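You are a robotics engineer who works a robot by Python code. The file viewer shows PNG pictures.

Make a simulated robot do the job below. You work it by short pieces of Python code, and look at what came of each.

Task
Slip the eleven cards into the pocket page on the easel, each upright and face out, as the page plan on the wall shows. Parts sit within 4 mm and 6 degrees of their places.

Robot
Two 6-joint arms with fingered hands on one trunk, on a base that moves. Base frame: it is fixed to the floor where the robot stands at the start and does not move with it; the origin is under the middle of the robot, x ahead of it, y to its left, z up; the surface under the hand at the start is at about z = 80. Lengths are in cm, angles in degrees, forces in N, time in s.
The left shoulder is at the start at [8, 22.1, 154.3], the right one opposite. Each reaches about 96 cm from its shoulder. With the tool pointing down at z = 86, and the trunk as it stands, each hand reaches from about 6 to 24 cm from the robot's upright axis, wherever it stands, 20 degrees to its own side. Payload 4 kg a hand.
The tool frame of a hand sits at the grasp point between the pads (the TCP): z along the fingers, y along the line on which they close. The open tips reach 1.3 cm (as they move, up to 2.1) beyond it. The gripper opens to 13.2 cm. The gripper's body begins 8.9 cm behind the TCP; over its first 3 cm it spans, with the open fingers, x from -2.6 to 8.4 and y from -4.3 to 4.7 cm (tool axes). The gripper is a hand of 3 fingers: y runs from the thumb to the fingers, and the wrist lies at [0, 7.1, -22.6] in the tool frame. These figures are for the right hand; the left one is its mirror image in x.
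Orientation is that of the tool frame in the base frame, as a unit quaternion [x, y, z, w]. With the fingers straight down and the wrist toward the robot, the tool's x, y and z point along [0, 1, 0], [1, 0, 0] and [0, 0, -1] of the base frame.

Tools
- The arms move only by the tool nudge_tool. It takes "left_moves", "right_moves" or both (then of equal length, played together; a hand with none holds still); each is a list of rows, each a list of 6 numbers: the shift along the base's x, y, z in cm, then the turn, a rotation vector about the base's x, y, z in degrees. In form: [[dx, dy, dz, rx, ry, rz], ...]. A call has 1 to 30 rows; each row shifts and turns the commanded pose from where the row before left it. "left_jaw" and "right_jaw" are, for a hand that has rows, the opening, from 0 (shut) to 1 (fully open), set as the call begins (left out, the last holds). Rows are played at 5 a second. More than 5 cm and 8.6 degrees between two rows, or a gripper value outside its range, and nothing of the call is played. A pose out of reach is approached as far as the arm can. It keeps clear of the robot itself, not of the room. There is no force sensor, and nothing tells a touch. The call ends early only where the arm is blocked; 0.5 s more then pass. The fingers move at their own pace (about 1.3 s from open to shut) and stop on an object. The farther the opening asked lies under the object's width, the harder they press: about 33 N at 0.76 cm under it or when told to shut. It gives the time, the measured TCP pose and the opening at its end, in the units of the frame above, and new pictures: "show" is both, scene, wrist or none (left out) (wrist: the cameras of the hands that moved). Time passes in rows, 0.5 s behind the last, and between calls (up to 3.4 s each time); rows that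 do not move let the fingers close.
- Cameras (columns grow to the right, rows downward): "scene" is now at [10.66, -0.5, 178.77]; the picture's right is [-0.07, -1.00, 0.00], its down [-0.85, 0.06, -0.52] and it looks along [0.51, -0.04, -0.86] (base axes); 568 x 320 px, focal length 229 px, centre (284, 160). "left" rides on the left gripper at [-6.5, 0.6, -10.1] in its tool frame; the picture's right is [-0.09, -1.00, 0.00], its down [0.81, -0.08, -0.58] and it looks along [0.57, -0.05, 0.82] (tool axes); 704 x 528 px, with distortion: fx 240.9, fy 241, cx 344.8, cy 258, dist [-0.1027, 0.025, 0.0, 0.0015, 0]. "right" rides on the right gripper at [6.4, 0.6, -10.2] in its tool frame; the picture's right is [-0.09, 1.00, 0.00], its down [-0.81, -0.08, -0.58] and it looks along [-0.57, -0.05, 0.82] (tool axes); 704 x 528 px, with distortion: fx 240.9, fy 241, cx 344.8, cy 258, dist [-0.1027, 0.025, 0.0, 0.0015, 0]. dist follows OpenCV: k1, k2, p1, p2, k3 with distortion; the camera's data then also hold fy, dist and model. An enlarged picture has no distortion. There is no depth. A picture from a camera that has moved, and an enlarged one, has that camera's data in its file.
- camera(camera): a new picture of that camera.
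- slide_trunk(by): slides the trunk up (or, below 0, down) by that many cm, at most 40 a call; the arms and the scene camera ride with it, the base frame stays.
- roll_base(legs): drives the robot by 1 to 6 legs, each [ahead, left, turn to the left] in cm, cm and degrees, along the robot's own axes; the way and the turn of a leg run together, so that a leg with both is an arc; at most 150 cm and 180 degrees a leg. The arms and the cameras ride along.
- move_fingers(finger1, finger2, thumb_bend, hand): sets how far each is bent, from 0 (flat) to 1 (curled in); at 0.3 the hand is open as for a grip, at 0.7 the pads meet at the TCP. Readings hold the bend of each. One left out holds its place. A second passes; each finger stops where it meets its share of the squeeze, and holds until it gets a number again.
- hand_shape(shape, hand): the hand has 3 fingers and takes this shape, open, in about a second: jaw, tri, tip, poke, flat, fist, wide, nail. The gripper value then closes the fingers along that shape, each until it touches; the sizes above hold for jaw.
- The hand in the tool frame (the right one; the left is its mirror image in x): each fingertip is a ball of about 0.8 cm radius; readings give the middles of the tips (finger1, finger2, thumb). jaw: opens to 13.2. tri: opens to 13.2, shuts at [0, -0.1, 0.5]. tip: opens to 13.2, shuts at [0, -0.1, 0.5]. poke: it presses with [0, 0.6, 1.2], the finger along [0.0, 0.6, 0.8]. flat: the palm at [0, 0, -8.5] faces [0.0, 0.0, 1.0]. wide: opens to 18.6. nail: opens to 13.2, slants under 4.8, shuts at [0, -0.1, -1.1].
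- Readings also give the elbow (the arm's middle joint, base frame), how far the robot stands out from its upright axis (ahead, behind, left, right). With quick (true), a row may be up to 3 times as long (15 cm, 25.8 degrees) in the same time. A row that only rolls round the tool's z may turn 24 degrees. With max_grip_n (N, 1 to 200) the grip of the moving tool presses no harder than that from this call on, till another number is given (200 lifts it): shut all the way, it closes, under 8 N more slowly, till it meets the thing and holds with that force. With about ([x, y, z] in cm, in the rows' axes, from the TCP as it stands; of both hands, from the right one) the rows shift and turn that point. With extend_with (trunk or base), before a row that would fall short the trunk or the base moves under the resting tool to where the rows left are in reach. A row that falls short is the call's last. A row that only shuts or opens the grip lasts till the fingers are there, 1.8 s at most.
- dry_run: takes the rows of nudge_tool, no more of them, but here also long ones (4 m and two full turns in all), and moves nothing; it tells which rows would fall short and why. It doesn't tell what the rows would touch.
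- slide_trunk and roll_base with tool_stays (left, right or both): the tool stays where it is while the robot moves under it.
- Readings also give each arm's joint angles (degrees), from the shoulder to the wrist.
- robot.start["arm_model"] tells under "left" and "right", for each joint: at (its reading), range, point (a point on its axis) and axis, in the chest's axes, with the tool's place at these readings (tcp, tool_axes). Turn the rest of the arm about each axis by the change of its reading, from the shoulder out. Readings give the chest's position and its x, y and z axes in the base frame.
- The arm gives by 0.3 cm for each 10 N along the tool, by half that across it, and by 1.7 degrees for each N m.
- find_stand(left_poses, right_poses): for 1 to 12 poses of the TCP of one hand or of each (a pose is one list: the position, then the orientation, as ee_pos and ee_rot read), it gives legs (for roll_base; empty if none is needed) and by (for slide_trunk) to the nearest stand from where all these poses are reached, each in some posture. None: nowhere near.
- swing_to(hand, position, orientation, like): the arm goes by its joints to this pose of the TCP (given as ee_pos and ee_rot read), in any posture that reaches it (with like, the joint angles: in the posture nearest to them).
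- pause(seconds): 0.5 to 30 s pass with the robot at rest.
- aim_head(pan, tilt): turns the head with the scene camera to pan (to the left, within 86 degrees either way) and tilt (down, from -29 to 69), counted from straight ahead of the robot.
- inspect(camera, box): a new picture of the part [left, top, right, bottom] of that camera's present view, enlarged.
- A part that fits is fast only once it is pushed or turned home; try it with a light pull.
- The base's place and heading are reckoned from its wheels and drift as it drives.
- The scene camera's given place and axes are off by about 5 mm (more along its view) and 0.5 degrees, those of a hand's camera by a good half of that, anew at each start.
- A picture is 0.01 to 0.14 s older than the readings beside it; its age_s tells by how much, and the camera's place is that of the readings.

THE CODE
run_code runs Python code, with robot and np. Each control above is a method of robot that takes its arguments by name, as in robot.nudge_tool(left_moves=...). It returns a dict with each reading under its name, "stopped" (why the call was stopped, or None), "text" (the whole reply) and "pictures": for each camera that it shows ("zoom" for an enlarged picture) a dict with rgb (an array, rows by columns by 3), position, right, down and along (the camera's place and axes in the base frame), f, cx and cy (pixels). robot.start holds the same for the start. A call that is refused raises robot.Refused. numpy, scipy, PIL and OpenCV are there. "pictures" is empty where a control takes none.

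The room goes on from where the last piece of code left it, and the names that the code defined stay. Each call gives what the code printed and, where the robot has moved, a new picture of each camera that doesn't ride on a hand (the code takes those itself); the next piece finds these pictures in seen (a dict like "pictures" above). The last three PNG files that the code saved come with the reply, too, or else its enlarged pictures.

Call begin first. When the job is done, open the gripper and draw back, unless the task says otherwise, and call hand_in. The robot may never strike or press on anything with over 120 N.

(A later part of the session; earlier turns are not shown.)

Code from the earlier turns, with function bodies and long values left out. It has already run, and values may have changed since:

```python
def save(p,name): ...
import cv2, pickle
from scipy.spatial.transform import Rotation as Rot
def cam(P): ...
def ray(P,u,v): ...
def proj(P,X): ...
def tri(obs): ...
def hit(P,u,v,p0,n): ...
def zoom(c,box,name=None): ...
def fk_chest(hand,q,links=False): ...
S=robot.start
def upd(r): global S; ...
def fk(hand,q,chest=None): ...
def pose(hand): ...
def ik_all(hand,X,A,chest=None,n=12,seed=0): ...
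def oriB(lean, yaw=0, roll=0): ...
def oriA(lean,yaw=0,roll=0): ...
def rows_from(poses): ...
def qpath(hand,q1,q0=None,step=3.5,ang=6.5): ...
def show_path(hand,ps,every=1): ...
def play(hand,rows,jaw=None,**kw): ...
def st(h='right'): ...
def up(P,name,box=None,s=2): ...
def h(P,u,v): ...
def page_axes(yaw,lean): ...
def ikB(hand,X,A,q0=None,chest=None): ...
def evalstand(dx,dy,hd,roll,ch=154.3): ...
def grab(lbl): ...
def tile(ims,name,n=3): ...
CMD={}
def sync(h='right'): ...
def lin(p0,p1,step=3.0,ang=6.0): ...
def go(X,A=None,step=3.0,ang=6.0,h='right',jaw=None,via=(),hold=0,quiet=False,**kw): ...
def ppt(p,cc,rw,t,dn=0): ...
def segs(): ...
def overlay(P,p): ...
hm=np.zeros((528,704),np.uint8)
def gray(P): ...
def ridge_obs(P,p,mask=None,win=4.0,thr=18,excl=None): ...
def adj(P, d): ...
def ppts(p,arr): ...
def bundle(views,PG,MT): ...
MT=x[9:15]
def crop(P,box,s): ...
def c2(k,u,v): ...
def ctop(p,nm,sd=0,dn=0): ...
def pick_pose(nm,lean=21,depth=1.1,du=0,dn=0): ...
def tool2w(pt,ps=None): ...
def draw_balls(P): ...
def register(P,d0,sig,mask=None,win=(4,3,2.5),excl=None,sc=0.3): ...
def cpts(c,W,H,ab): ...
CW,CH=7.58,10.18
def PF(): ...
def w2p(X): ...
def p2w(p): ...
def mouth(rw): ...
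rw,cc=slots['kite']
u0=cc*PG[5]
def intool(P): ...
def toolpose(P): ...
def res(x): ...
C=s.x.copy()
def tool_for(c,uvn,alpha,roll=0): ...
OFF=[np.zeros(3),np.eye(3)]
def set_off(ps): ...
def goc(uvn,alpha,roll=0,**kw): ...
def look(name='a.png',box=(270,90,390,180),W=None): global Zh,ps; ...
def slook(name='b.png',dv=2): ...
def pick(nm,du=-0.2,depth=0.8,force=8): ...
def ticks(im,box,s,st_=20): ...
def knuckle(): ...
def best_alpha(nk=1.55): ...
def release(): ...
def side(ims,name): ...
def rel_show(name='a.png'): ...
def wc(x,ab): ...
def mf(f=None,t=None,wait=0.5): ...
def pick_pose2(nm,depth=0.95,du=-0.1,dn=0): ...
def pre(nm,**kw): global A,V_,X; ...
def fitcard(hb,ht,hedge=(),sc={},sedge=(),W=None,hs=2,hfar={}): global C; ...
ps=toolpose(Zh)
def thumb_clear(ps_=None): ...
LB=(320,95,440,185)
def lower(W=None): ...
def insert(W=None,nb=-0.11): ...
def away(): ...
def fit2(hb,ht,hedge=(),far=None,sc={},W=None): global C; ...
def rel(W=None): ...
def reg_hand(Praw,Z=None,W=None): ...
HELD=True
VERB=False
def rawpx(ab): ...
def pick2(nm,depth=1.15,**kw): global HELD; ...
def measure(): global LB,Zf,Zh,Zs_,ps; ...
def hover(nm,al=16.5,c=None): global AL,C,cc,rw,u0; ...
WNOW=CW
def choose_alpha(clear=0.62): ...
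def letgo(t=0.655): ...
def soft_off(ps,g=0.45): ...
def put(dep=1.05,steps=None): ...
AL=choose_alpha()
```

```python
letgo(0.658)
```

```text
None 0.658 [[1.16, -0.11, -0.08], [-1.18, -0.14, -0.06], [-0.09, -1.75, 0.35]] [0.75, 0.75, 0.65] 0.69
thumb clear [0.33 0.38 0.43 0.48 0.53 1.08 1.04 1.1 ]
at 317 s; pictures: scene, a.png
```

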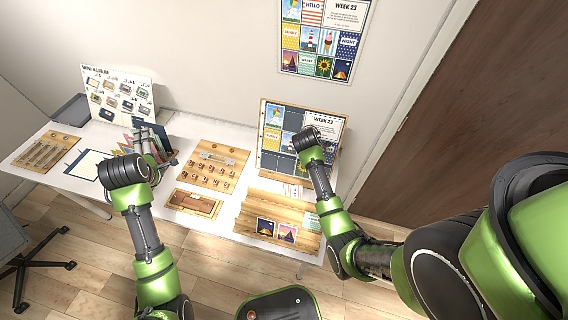

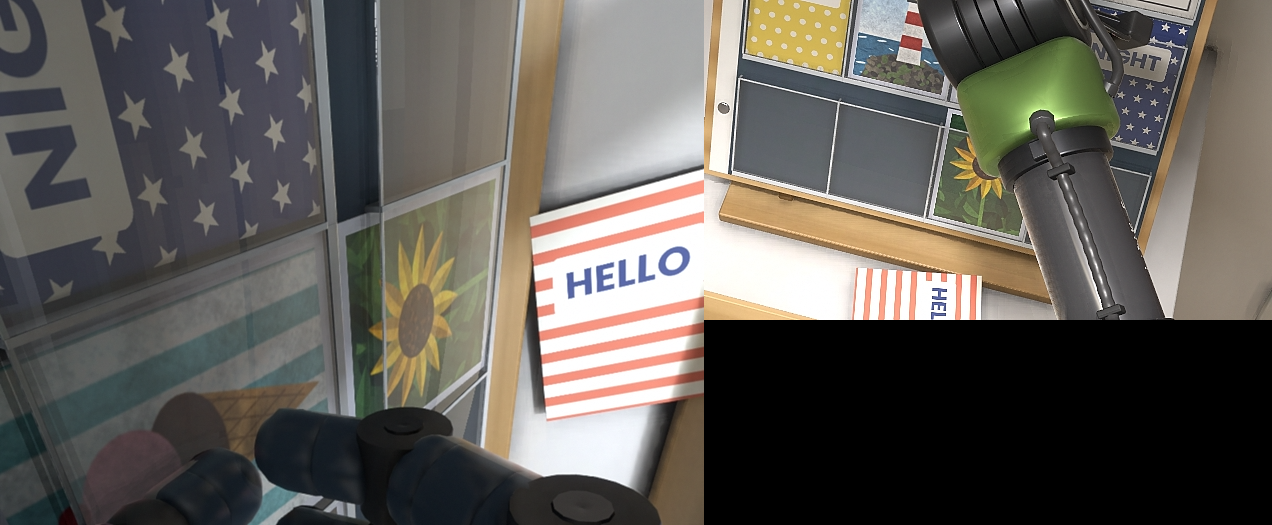

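```python
away(); pick2('waves'); hover('waves',17)
```

```text
0.705 0.595 [[1.17, 0.71, 0.53], [-1.25, 0.71, 0.52], [0.01, -2.69, 0.55]] [0.7, 0.71, 0.59] 2.16
go [ 50.28 -15.63  90.57] err [ 0.06 -0.24  0.25] [0.14 0.13 0.03] w 2.24 t 324.5
0.757 0.72 [[1.22, -0.06, -0.24], [-1.22, -0.15, -0.09], [0.02, -1.4, 0.49]] [0.75, 0.75, 0.69] 0.36
[[1.21, -0.22, -0.22], [-1.17, -0.23, -0.14], [0.02, -1.39, 0.62]]
[[1.22, -0.14, -0.25], [-1.18, 0.01, -0.11], [0.06, -1.41, 0.48]]
scene [-0.03  0.01  0.04  0.02  0.01  0.02] (77, np.float64(0.12), np.float64(0.96))
pred hand [822. 339. 243. 738.] far [1257.  342.] scene [463. 161. 674. 209. 648. 407. 453. 360.]
at 334 s; pictures: scene, c.png, a.png, b.png
```

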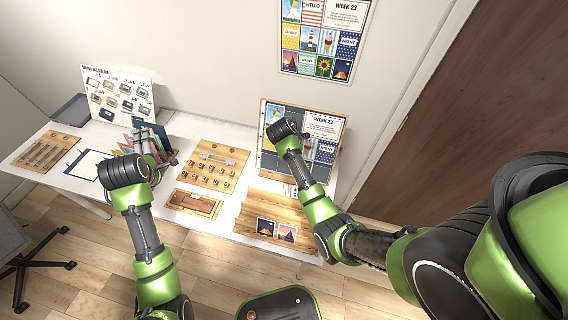

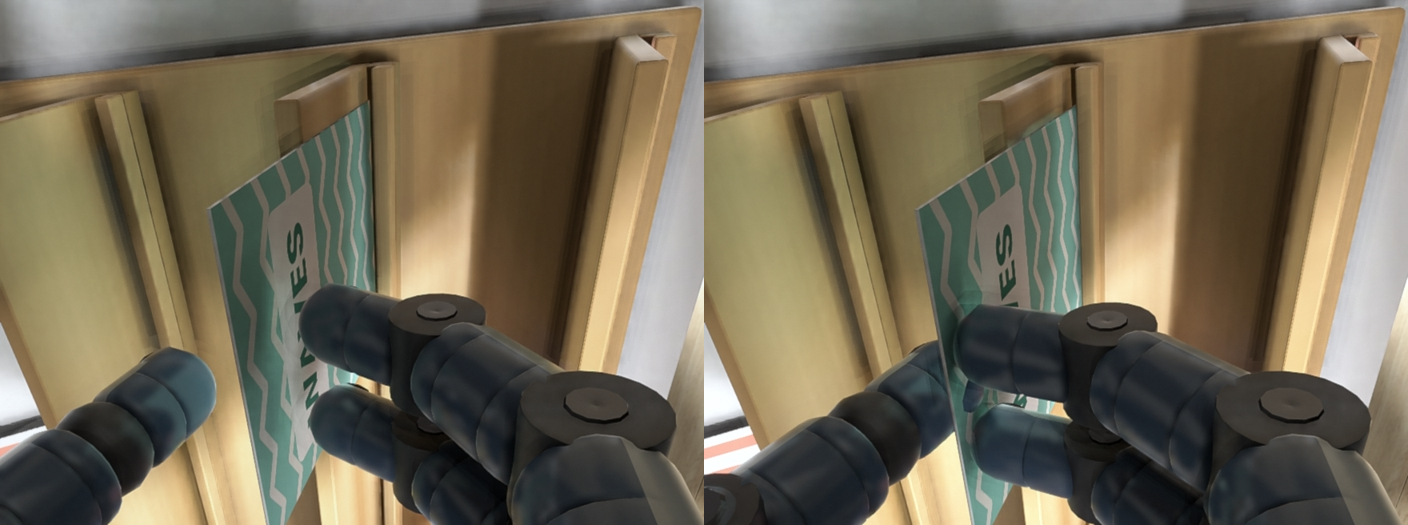

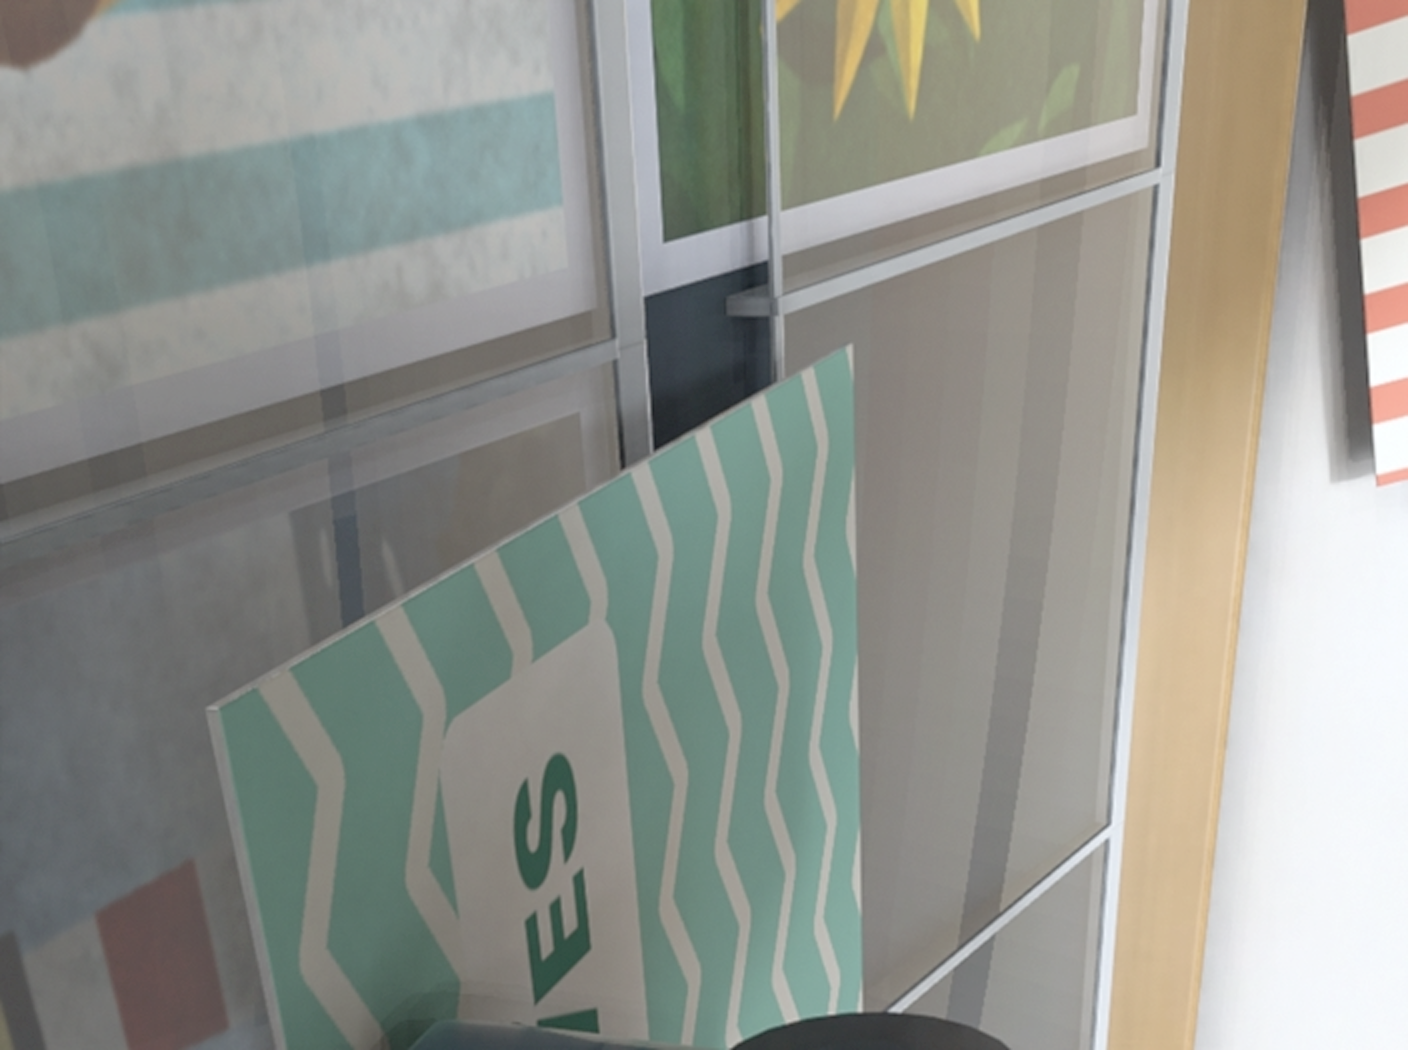

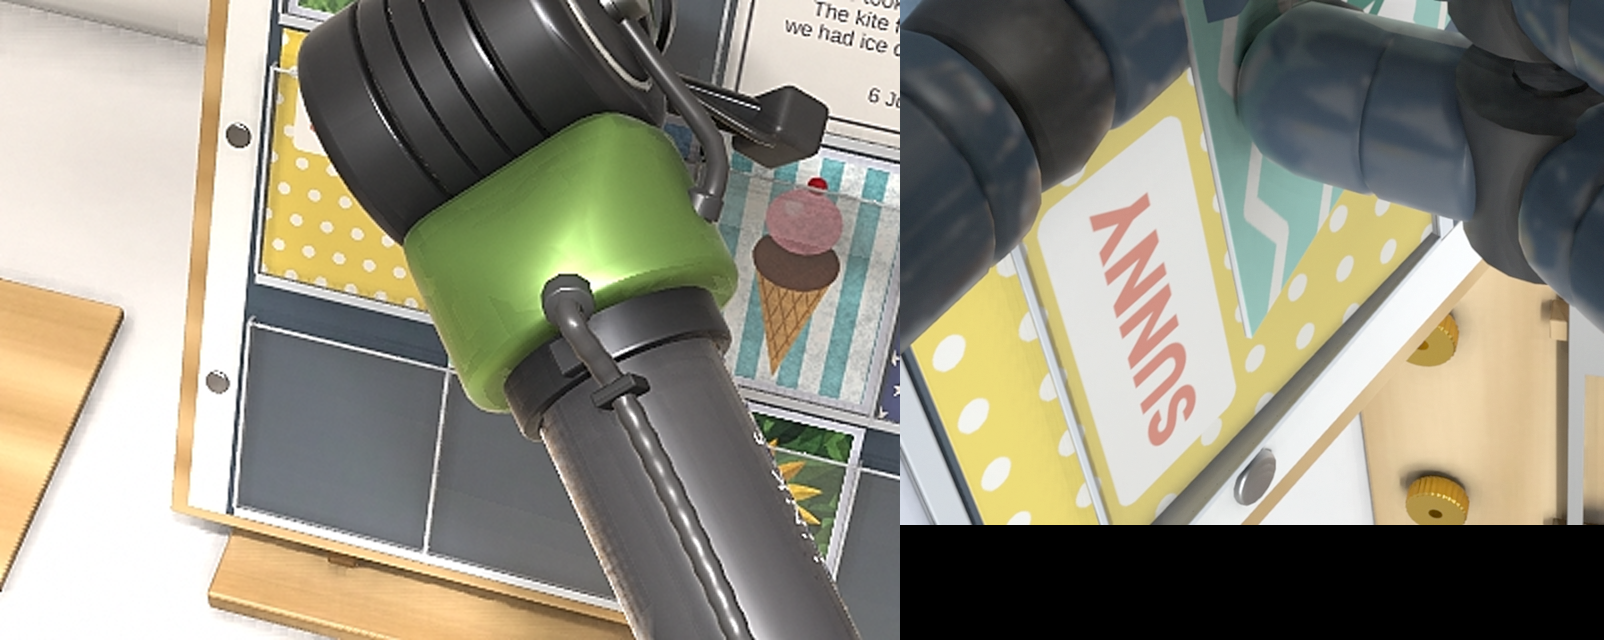

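```python
fit2((851,344),(213,710),[('T',279,1040),('B',860,1005)],(1250,338))
AL=choose_alpha(); print(AL); put(dep=1.0)
```

```text
C [ -0.01    3.08    8.576 -23.81   -0.114  -0.577] res [-0.4 -0.1  0.   0.1 -0.4  0.1 -0.3 -0.5]
card L,R [-3.686  1.074  1.853  3.892  0.985  1.695]
16.5
card L,R [-3.845  0.587  0.115  3.735  0.56   0.123]
card L,R [-3.862 -0.21  -0.004  3.718 -0.23   0.013]
card L,R [-3.886 -0.237  0.102  3.694 -0.236  0.121]
card L,R [-3.695 -0.258 -0.019  3.885 -0.242 -0.056]
card L,R [-3.758 -0.707 -0.148  3.822 -0.711 -0.128]
card L,R [-3.797 -1.012 -0.149  3.783 -1.02  -0.128]
thumb clear [0.64 0.71 0.77 0.84 0.91 1.49 1.46 1.54] [[1.22, -0.14, -0.25], [-1.18, 0.01, -0.11], [0.06, -1.41, 0.48]]
at 340 s; pictures: scene, a.png, b.png
```

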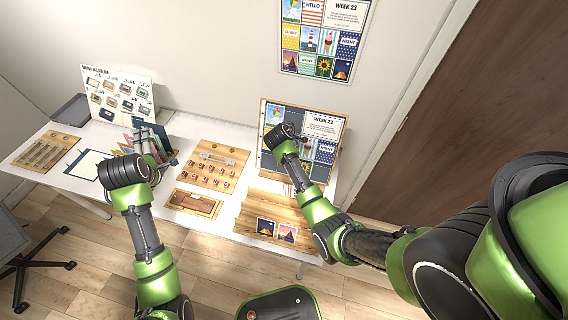

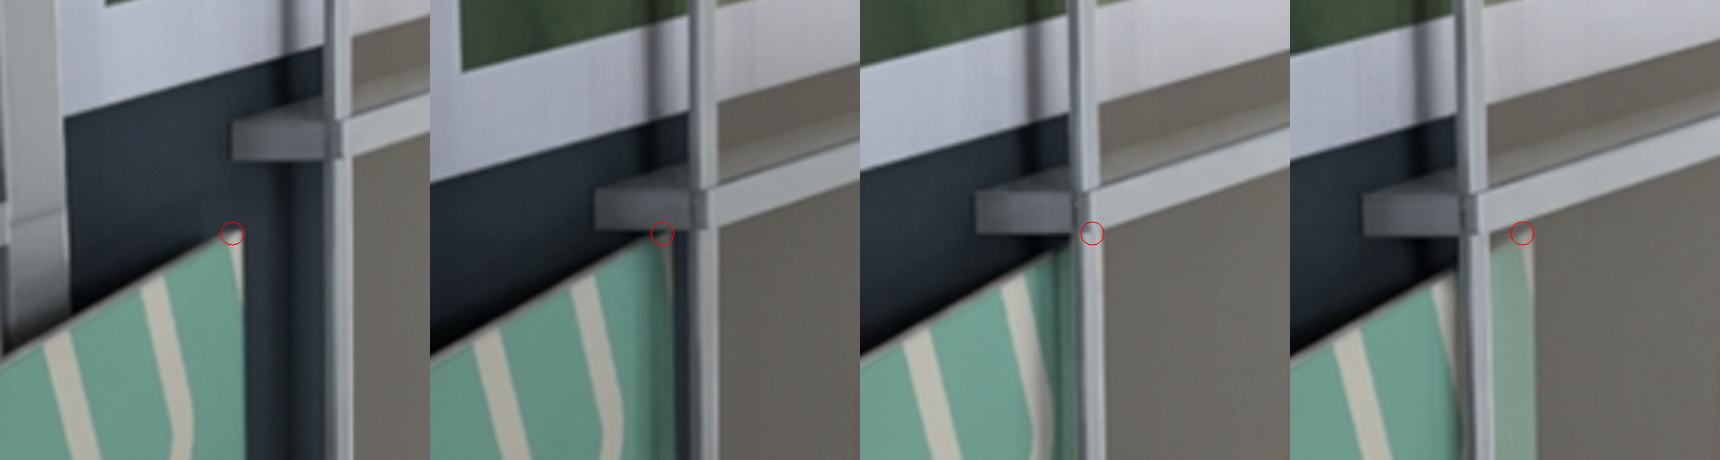

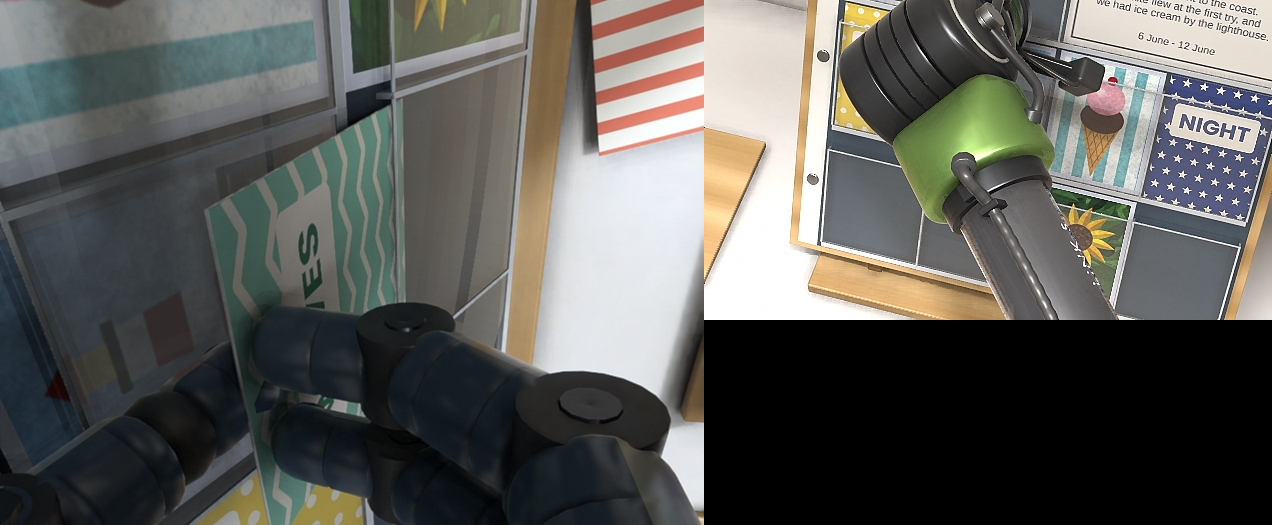

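```python
letgo(0.655)
```

```text
None 0.655 [[1.24, -0.11, -0.05], [-1.23, -0.11, -0.02], [-0.03, -1.82, 0.4]] [0.75, 0.75, 0.64] 0.57
thumb clear [0.36 0.45 0.54 0.63 0.72 1.32 1.31 1.41]
at 342 s; pictures: scene, a.png
```

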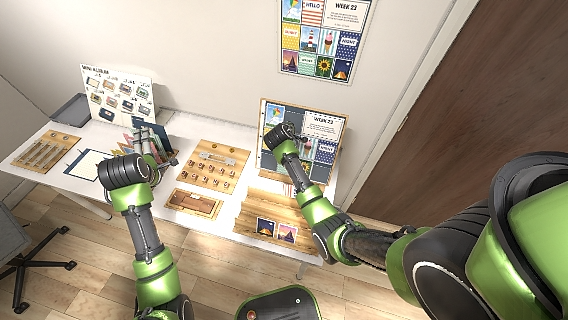

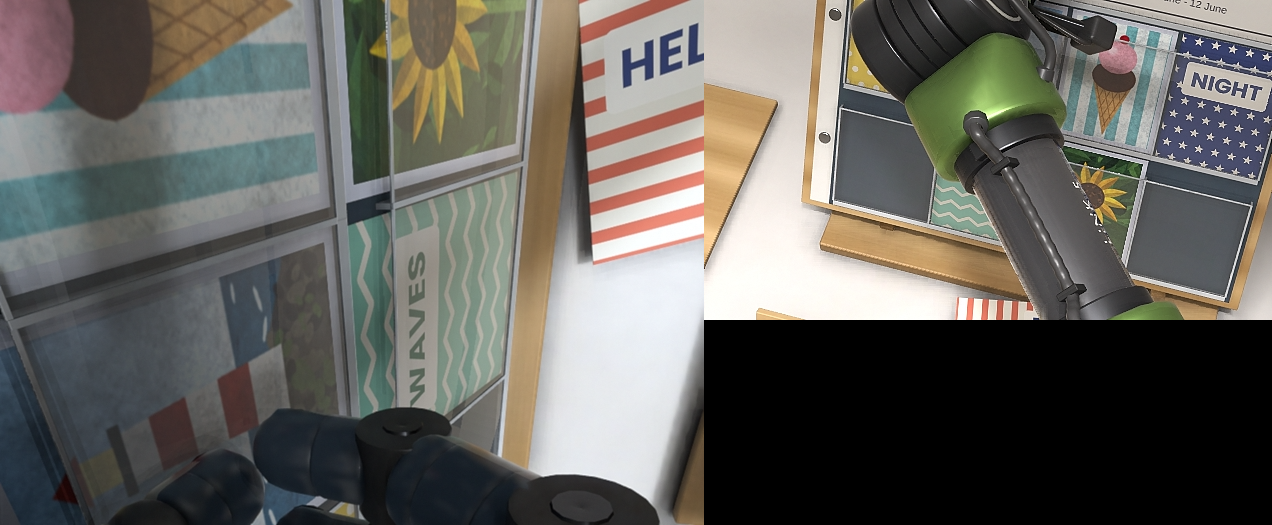

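```python
away(); pick2('boat'); hover('boat',17)
```

```text
0.705 0.595 [[1.19, 0.64, 0.41], [-1.26, 0.57, 0.34], [0.04, -2.72, 0.43]] [0.71, 0.71, 0.59] 2.05
go [43.04 -6.44 90.66] err [ 0.01 -0.2   0.34] [-0.19  0.13 -0.21] w 2.19 t 349.6
0.757 0.72 [[1.18, 0.02, 0.08], [-1.19, 0.03, -0.11], [0.04, -1.28, 0.52]] [0.74, 0.75, 0.69] 0.28
[[1.18, 0.02, 0.08], [-1.19, 0.03, -0.11], [-0.02, -1.3, 0.48]]
[[1.2, 0.09, -0.09], [-1.2, 0.11, 0.04], [0.0, -1.35, 0.52]]
scene [-0.01 -0.   -0.02  0.01 -0.   -0.08] (52, np.float64(0.09), np.float64(0.81))
pred hand [822. 339. 243. 738.] far [1257.  343.] scene [447. 159. 652. 208. 642. 408. 451. 361.]
at 359 s; pictures: scene, c.png, a.png, b.png
```

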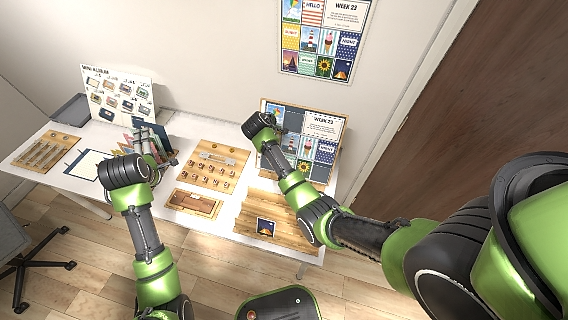

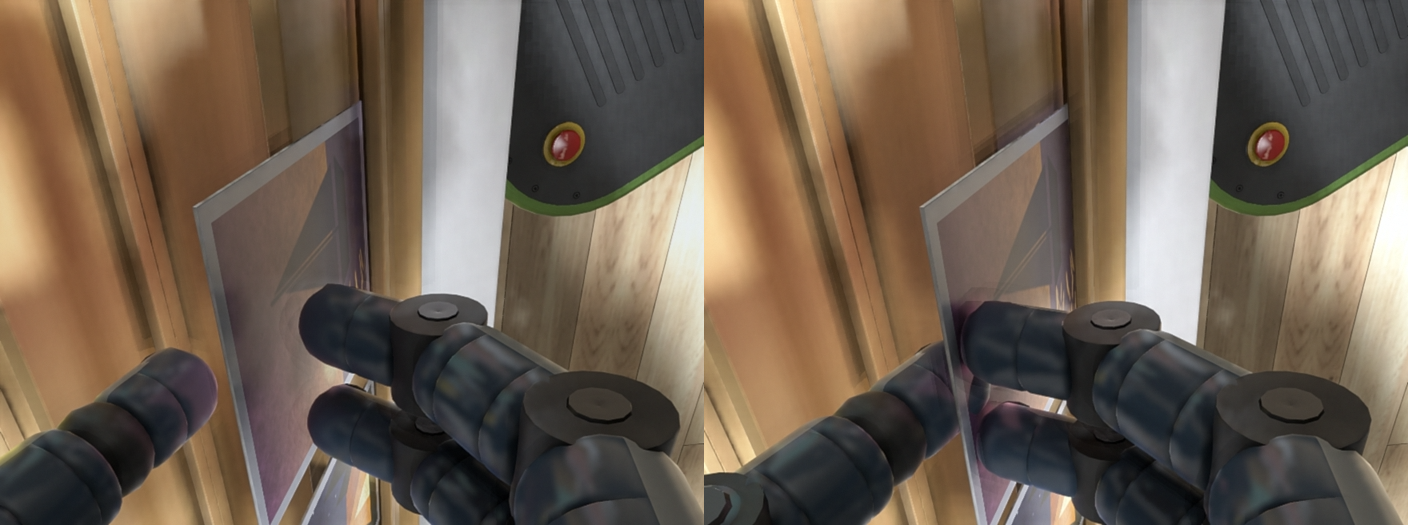

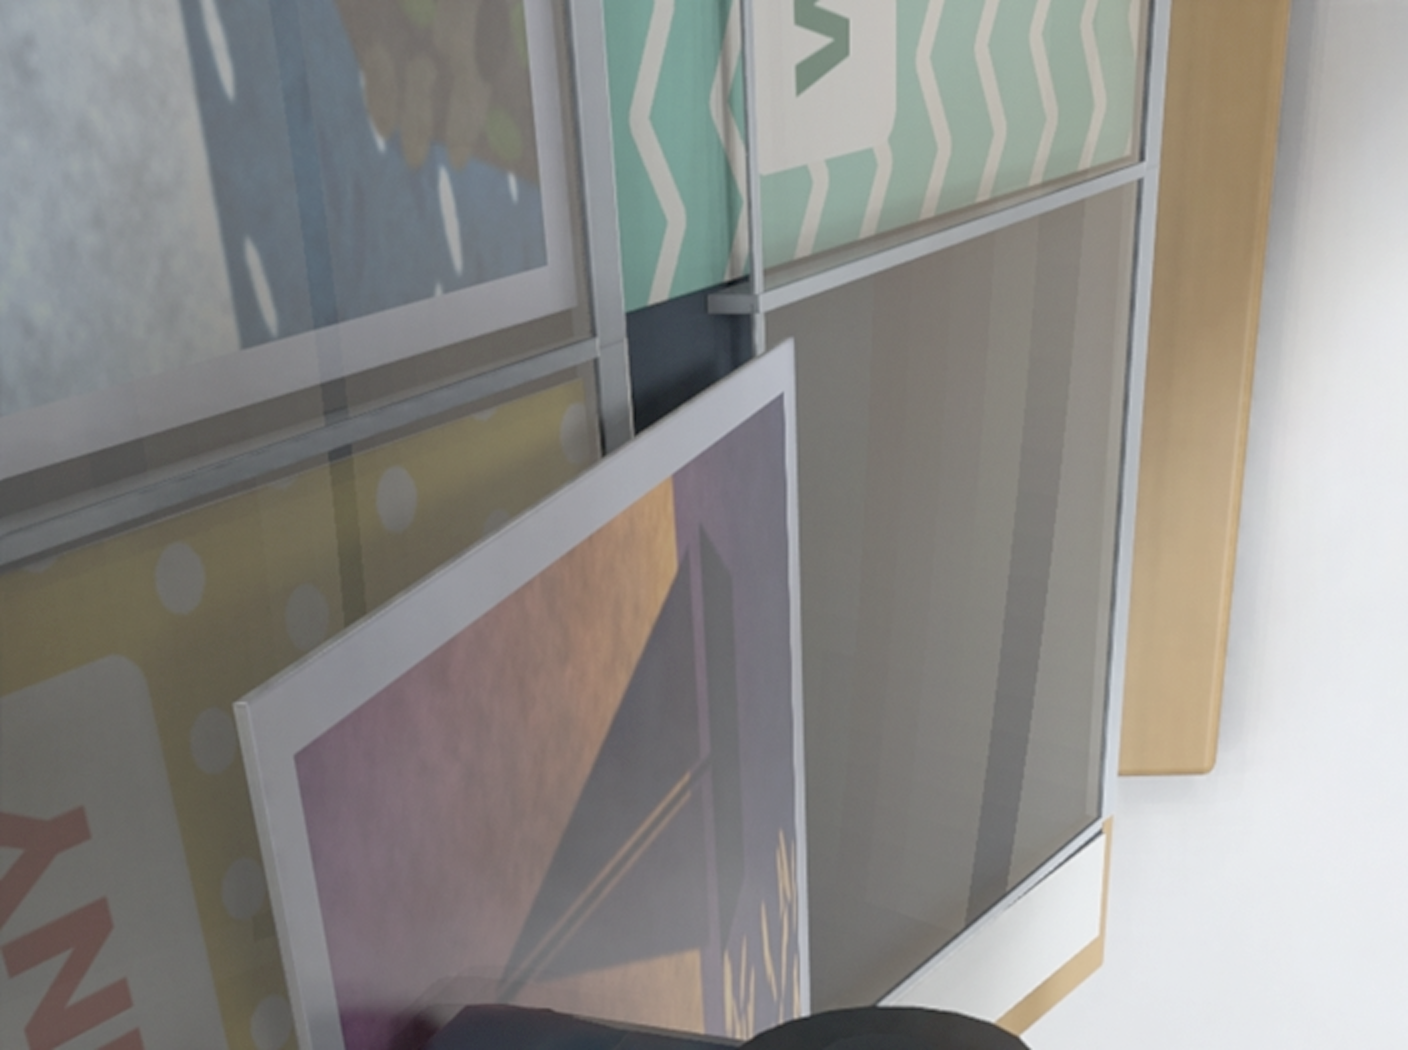

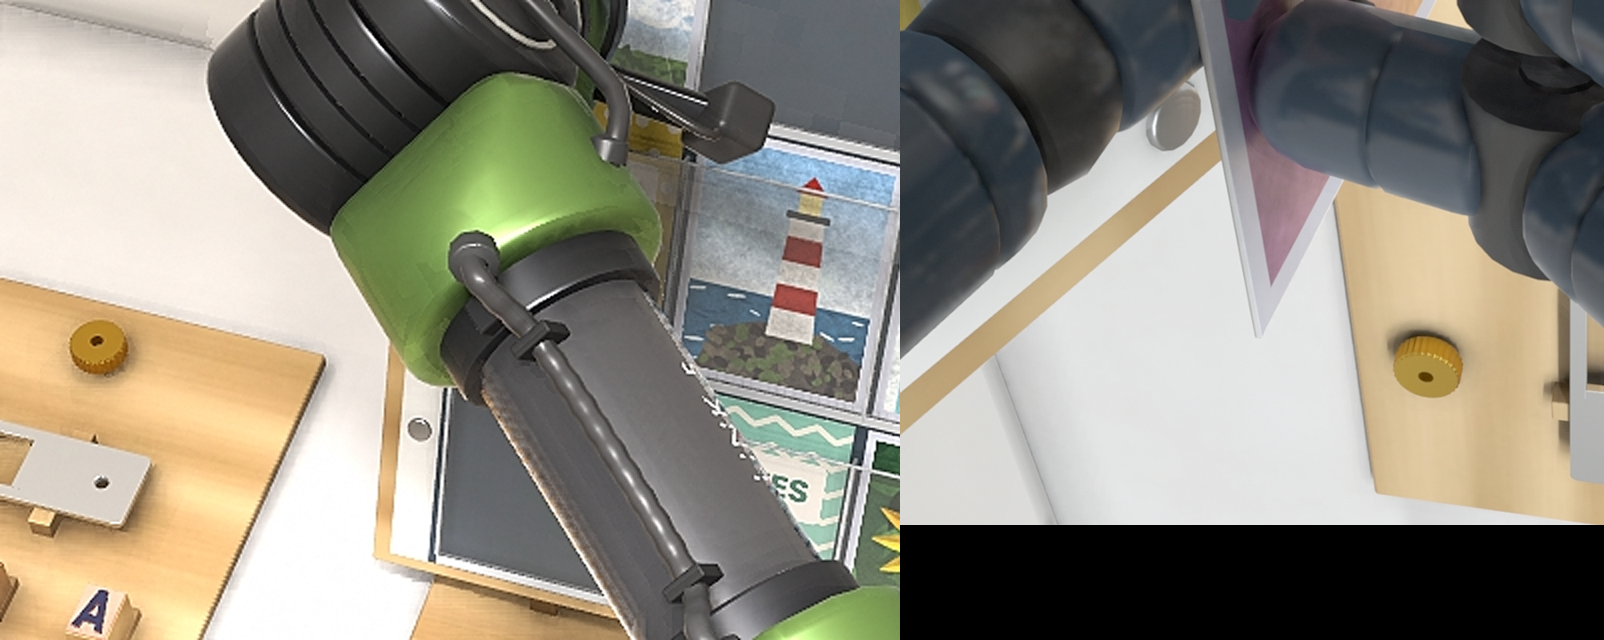

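```python
fit2((792,339),(241,705),[('T',305,1040),('B',808,1005)],(1259,337))
AL=choose_alpha(); print(AL); put(dep=1.0)
```

```text
C [  0.05    2.578   8.784 -20.007   0.162  -0.121] res [-0.1 -0.1  0.3 -0.  -0.   0.   0.3 -0.2]
card L,R [-3.659  1.238  1.464  3.92   1.124  1.406]
16.75
card L,R [-3.808  0.35  -0.053  3.772  0.383 -0.054]
card L,R [-3.808 -0.15   0.105  3.772 -0.115  0.118]
card L,R [-3.803 -0.149 -0.04   3.777 -0.115 -0.023]
few 7
few 1
card L,R [-3.942 -0.65  -0.003  3.638 -0.672 -0.011]
few 5
few 1
card L,R [-3.952 -0.638 -0.008  3.628 -0.659 -0.016]
few 4
few 1
card L,R [-3.952 -0.637 -0.009  3.627 -0.659 -0.017]
card L,R [-3.526 -0.914 -0.247  4.054 -0.879 -0.229]
card L,R [-3.791 -1.102 -0.556  3.789 -1.127 -0.575]
thumb clear [0.27 0.3  0.32 0.35 0.37 0.9  0.83 0.87] [[1.19, -0.04, 0.0], [-1.22, 0.01, 0.0], [0.0, -1.35, 0.52]]
at 367 s; pictures: scene, a.png, b.png
```

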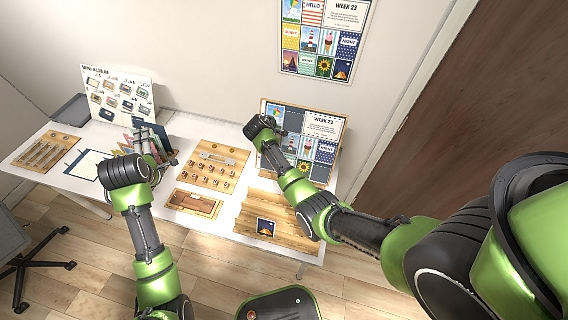

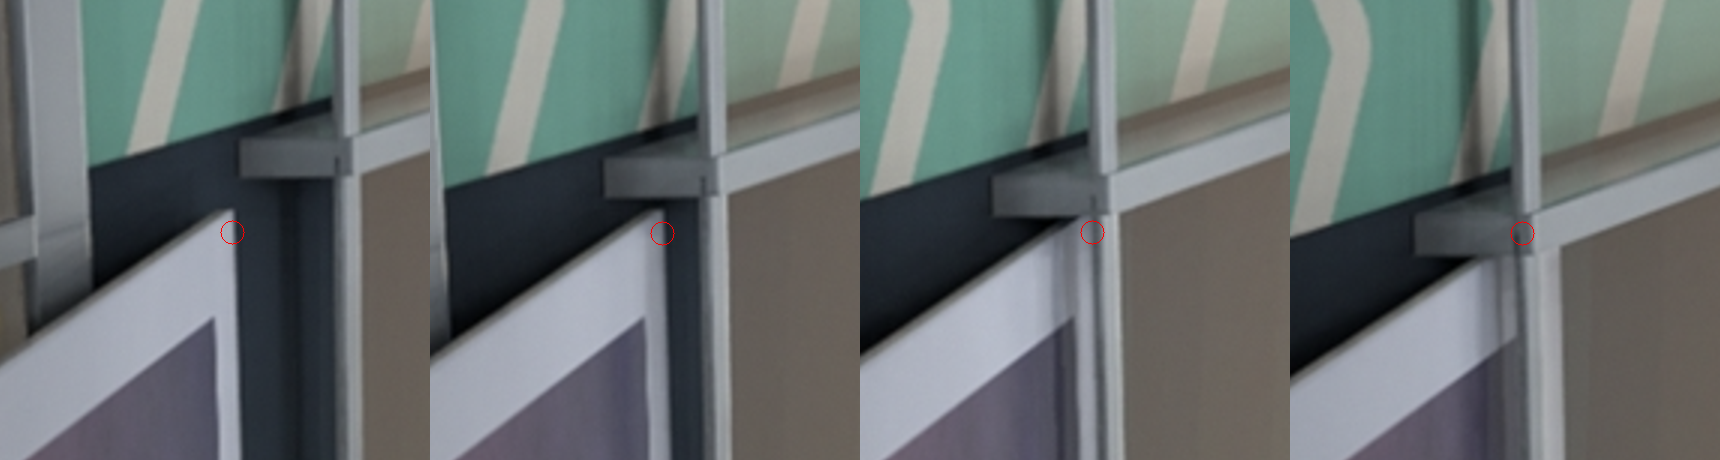

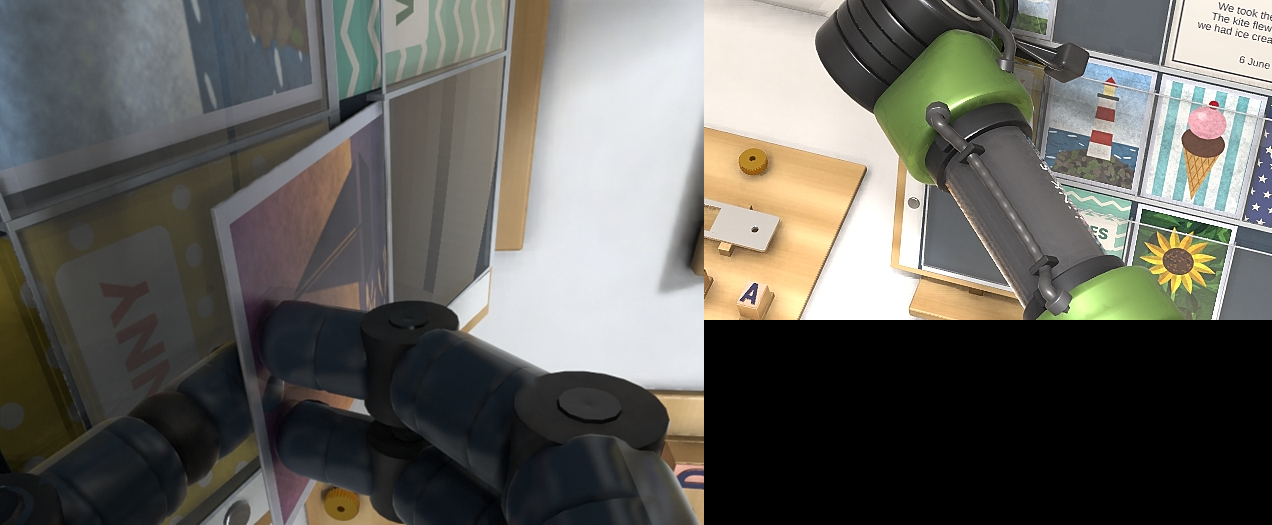

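```python
ridge_obs.__defaults__=(None,4.0,9,None)
im0=look(None,W=WNOW,box=LB); print(register.info)
Xc,Ac=CMD['right']; N_=PF()[1][:,2]; go(Xc+N_*0.25,Ac,step=.15,hold=2)
im1=look(None,W=WNOW,box=LB); print(register.info,thumb_clear()); side([im0,im1],'a.png')
```

```text
card L,R [-3.79  -1.095 -0.555  3.79  -1.123 -0.573]
(19, np.float64(0.28), np.float64(0.89))
go [ 74.13   9.01 101.68] err [-0.08 -0.01  0.28] [ 0.07 -0.12 -0.16] w 0.34 t 368.2
card L,R [-3.694 -1.134 -0.063  3.886 -1.152 -0.085]
(17, np.float64(0.24), np.float64(0.94)) [0.74 0.77 0.79 0.81 0.84 1.36 1.41 1.33]
at 368 s; pictures: scene, a.png
```

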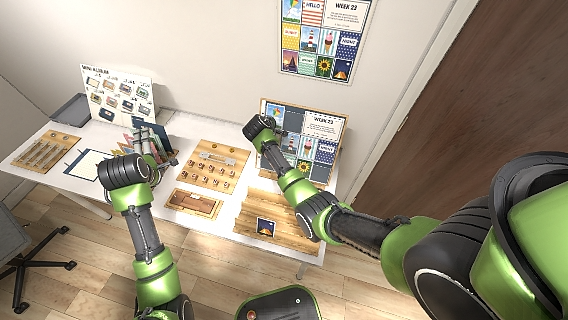

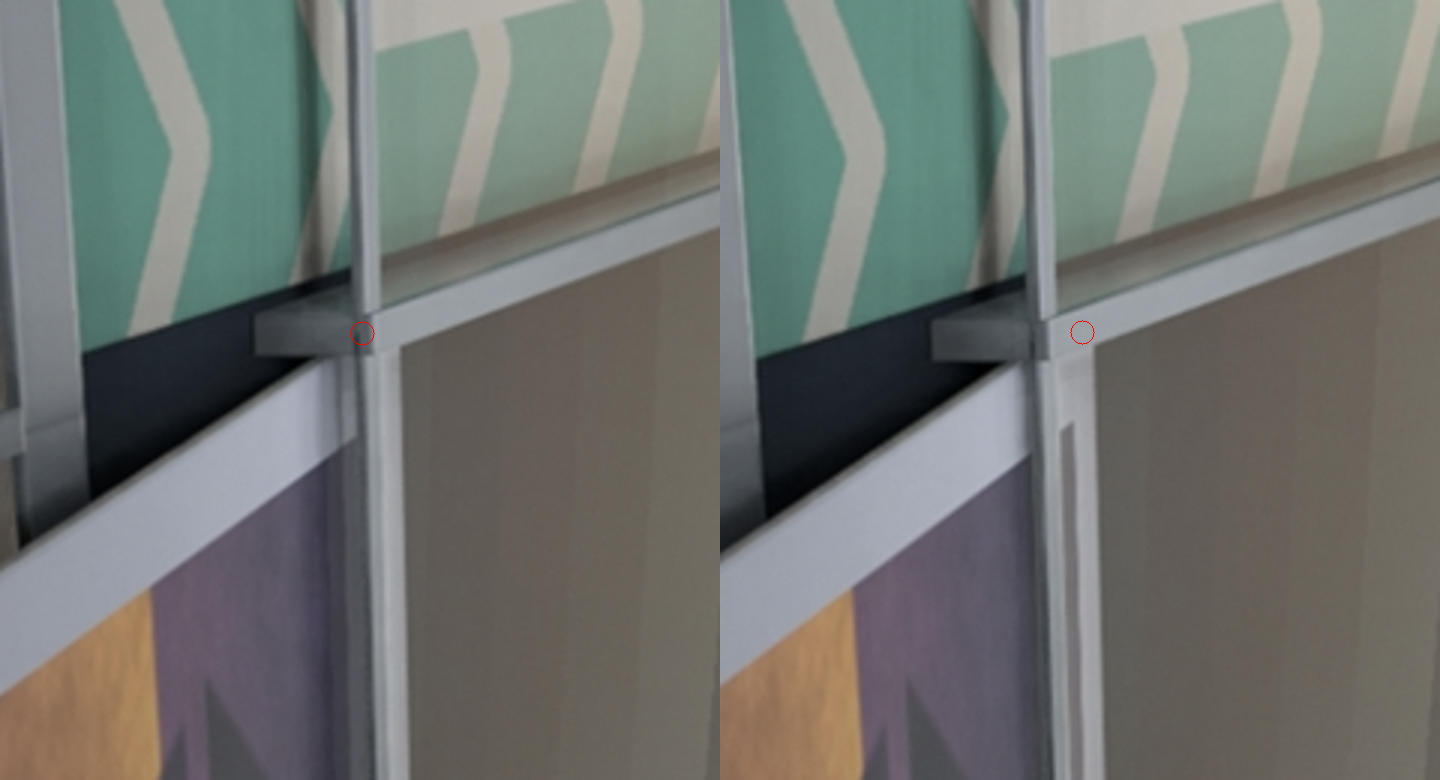

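```python
letgo(0.66)
```

```text
None 0.66 [[1.19, -0.04, 0.0], [-1.19, 0.07, -0.04], [0.05, -1.64, 0.36]] [0.74, 0.74, 0.66] 0.49
thumb clear [0.59 0.63 0.66 0.69 0.72 1.25 1.19 1.23]
at 370 s; pictures: scene, a.png
```

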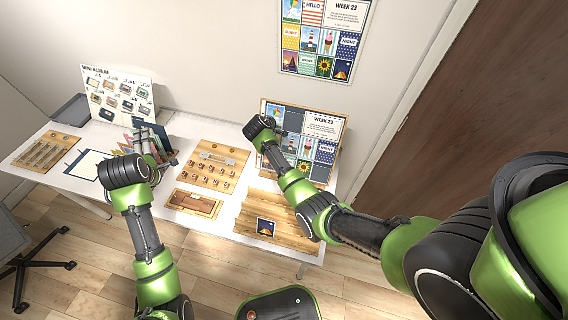

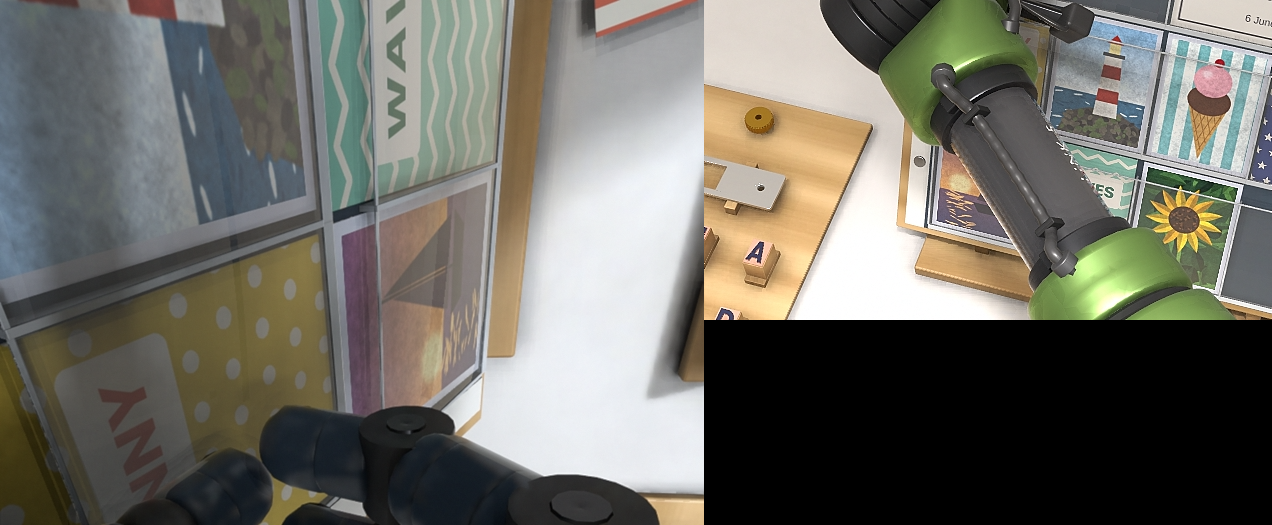

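```python
def reg_hand(Praw,Z=None,W=None):
    Pa=adj(Praw,MT)
    def cmask(P,grow):
        m=np.zeros(P['rgb'].shape[:2],np.uint8)
        if HELD:
            ab=[(a,0) for a in np.linspace(-1,1,9)]+[(1,b) for b in np.linspace(0,1,9)]+[(a,1) for a in np.linspace(1,-1,9)]
            cv2.fillPoly(m,[proj(intool(P),cpts(C,WNOW,CH,ab)).round().astype(np.int32)],1); m=cv2.dilate(m,np.ones((grow,grow),np.uint8))
        return m
    register.info=None
    d=register(Pa,np.zeros(6),np.array([.15,.15,.12,.15,.15,.15]),hm|cmask(Praw,9),win=(5.5,3.5,2.5)); i1=register.info
    assert i1 is not None,'raw registration failed'
    if Z is not None:
        register.info=None
        d=register(adj(Z,MT),d,np.array([.08,.08,.06,.1,.1,.1]),cmask(Z,35),win=(10,7),sc=1.0)
        assert register.info is not None,'zoom registration failed'
    if VERB: print('reg',d,i1,register.info)
    return d
VERB=True
away(); pick2('tent'); hover('tent',17)
```

```text
0.705 0.595 [[1.28, 0.84, 0.55], [-1.15, 0.73, 0.48], [0.03, -2.72, 0.44]] [0.7, 0.7, 0.59] 2.21
go [43.43  2.44 90.63] err [ 0.11 -0.17  0.31] [-0.19 -0.03 -0.29] w 2.24 t 378.0
0.757 0.72 [[1.19, 0.18, 0.03], [-1.19, 0.09, -0.01], [0.0, -1.12, 0.59]] [0.74, 0.74, 0.69] 0.26
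[[1.19, 0.18, 0.03], [-1.19, 0.09, -0.01], [0.0, -1.12, 0.59]]
[[1.19, 0.18, 0.03], [-1.19, 0.22, -0.05], [-0.02, -1.19, 0.53]]
reg [-0.058 -0.15  -0.032  0.121 -0.027 -0.077] (17, np.float64(0.06), np.float64(1.0)) (29, np.float64(0.2), np.float64(0.76))
scene [-0.01 -0.   -0.04  0.02 -0.01 -0.02] (54, np.float64(0.05), np.float64(0.96))
pred hand [822. 339. 243. 738.] far [1257.  342.] scene [499. 171. 721. 222. 658. 416. 454. 366.]
at 388 s; pictures: scene, c.png, a.png, b.png
```

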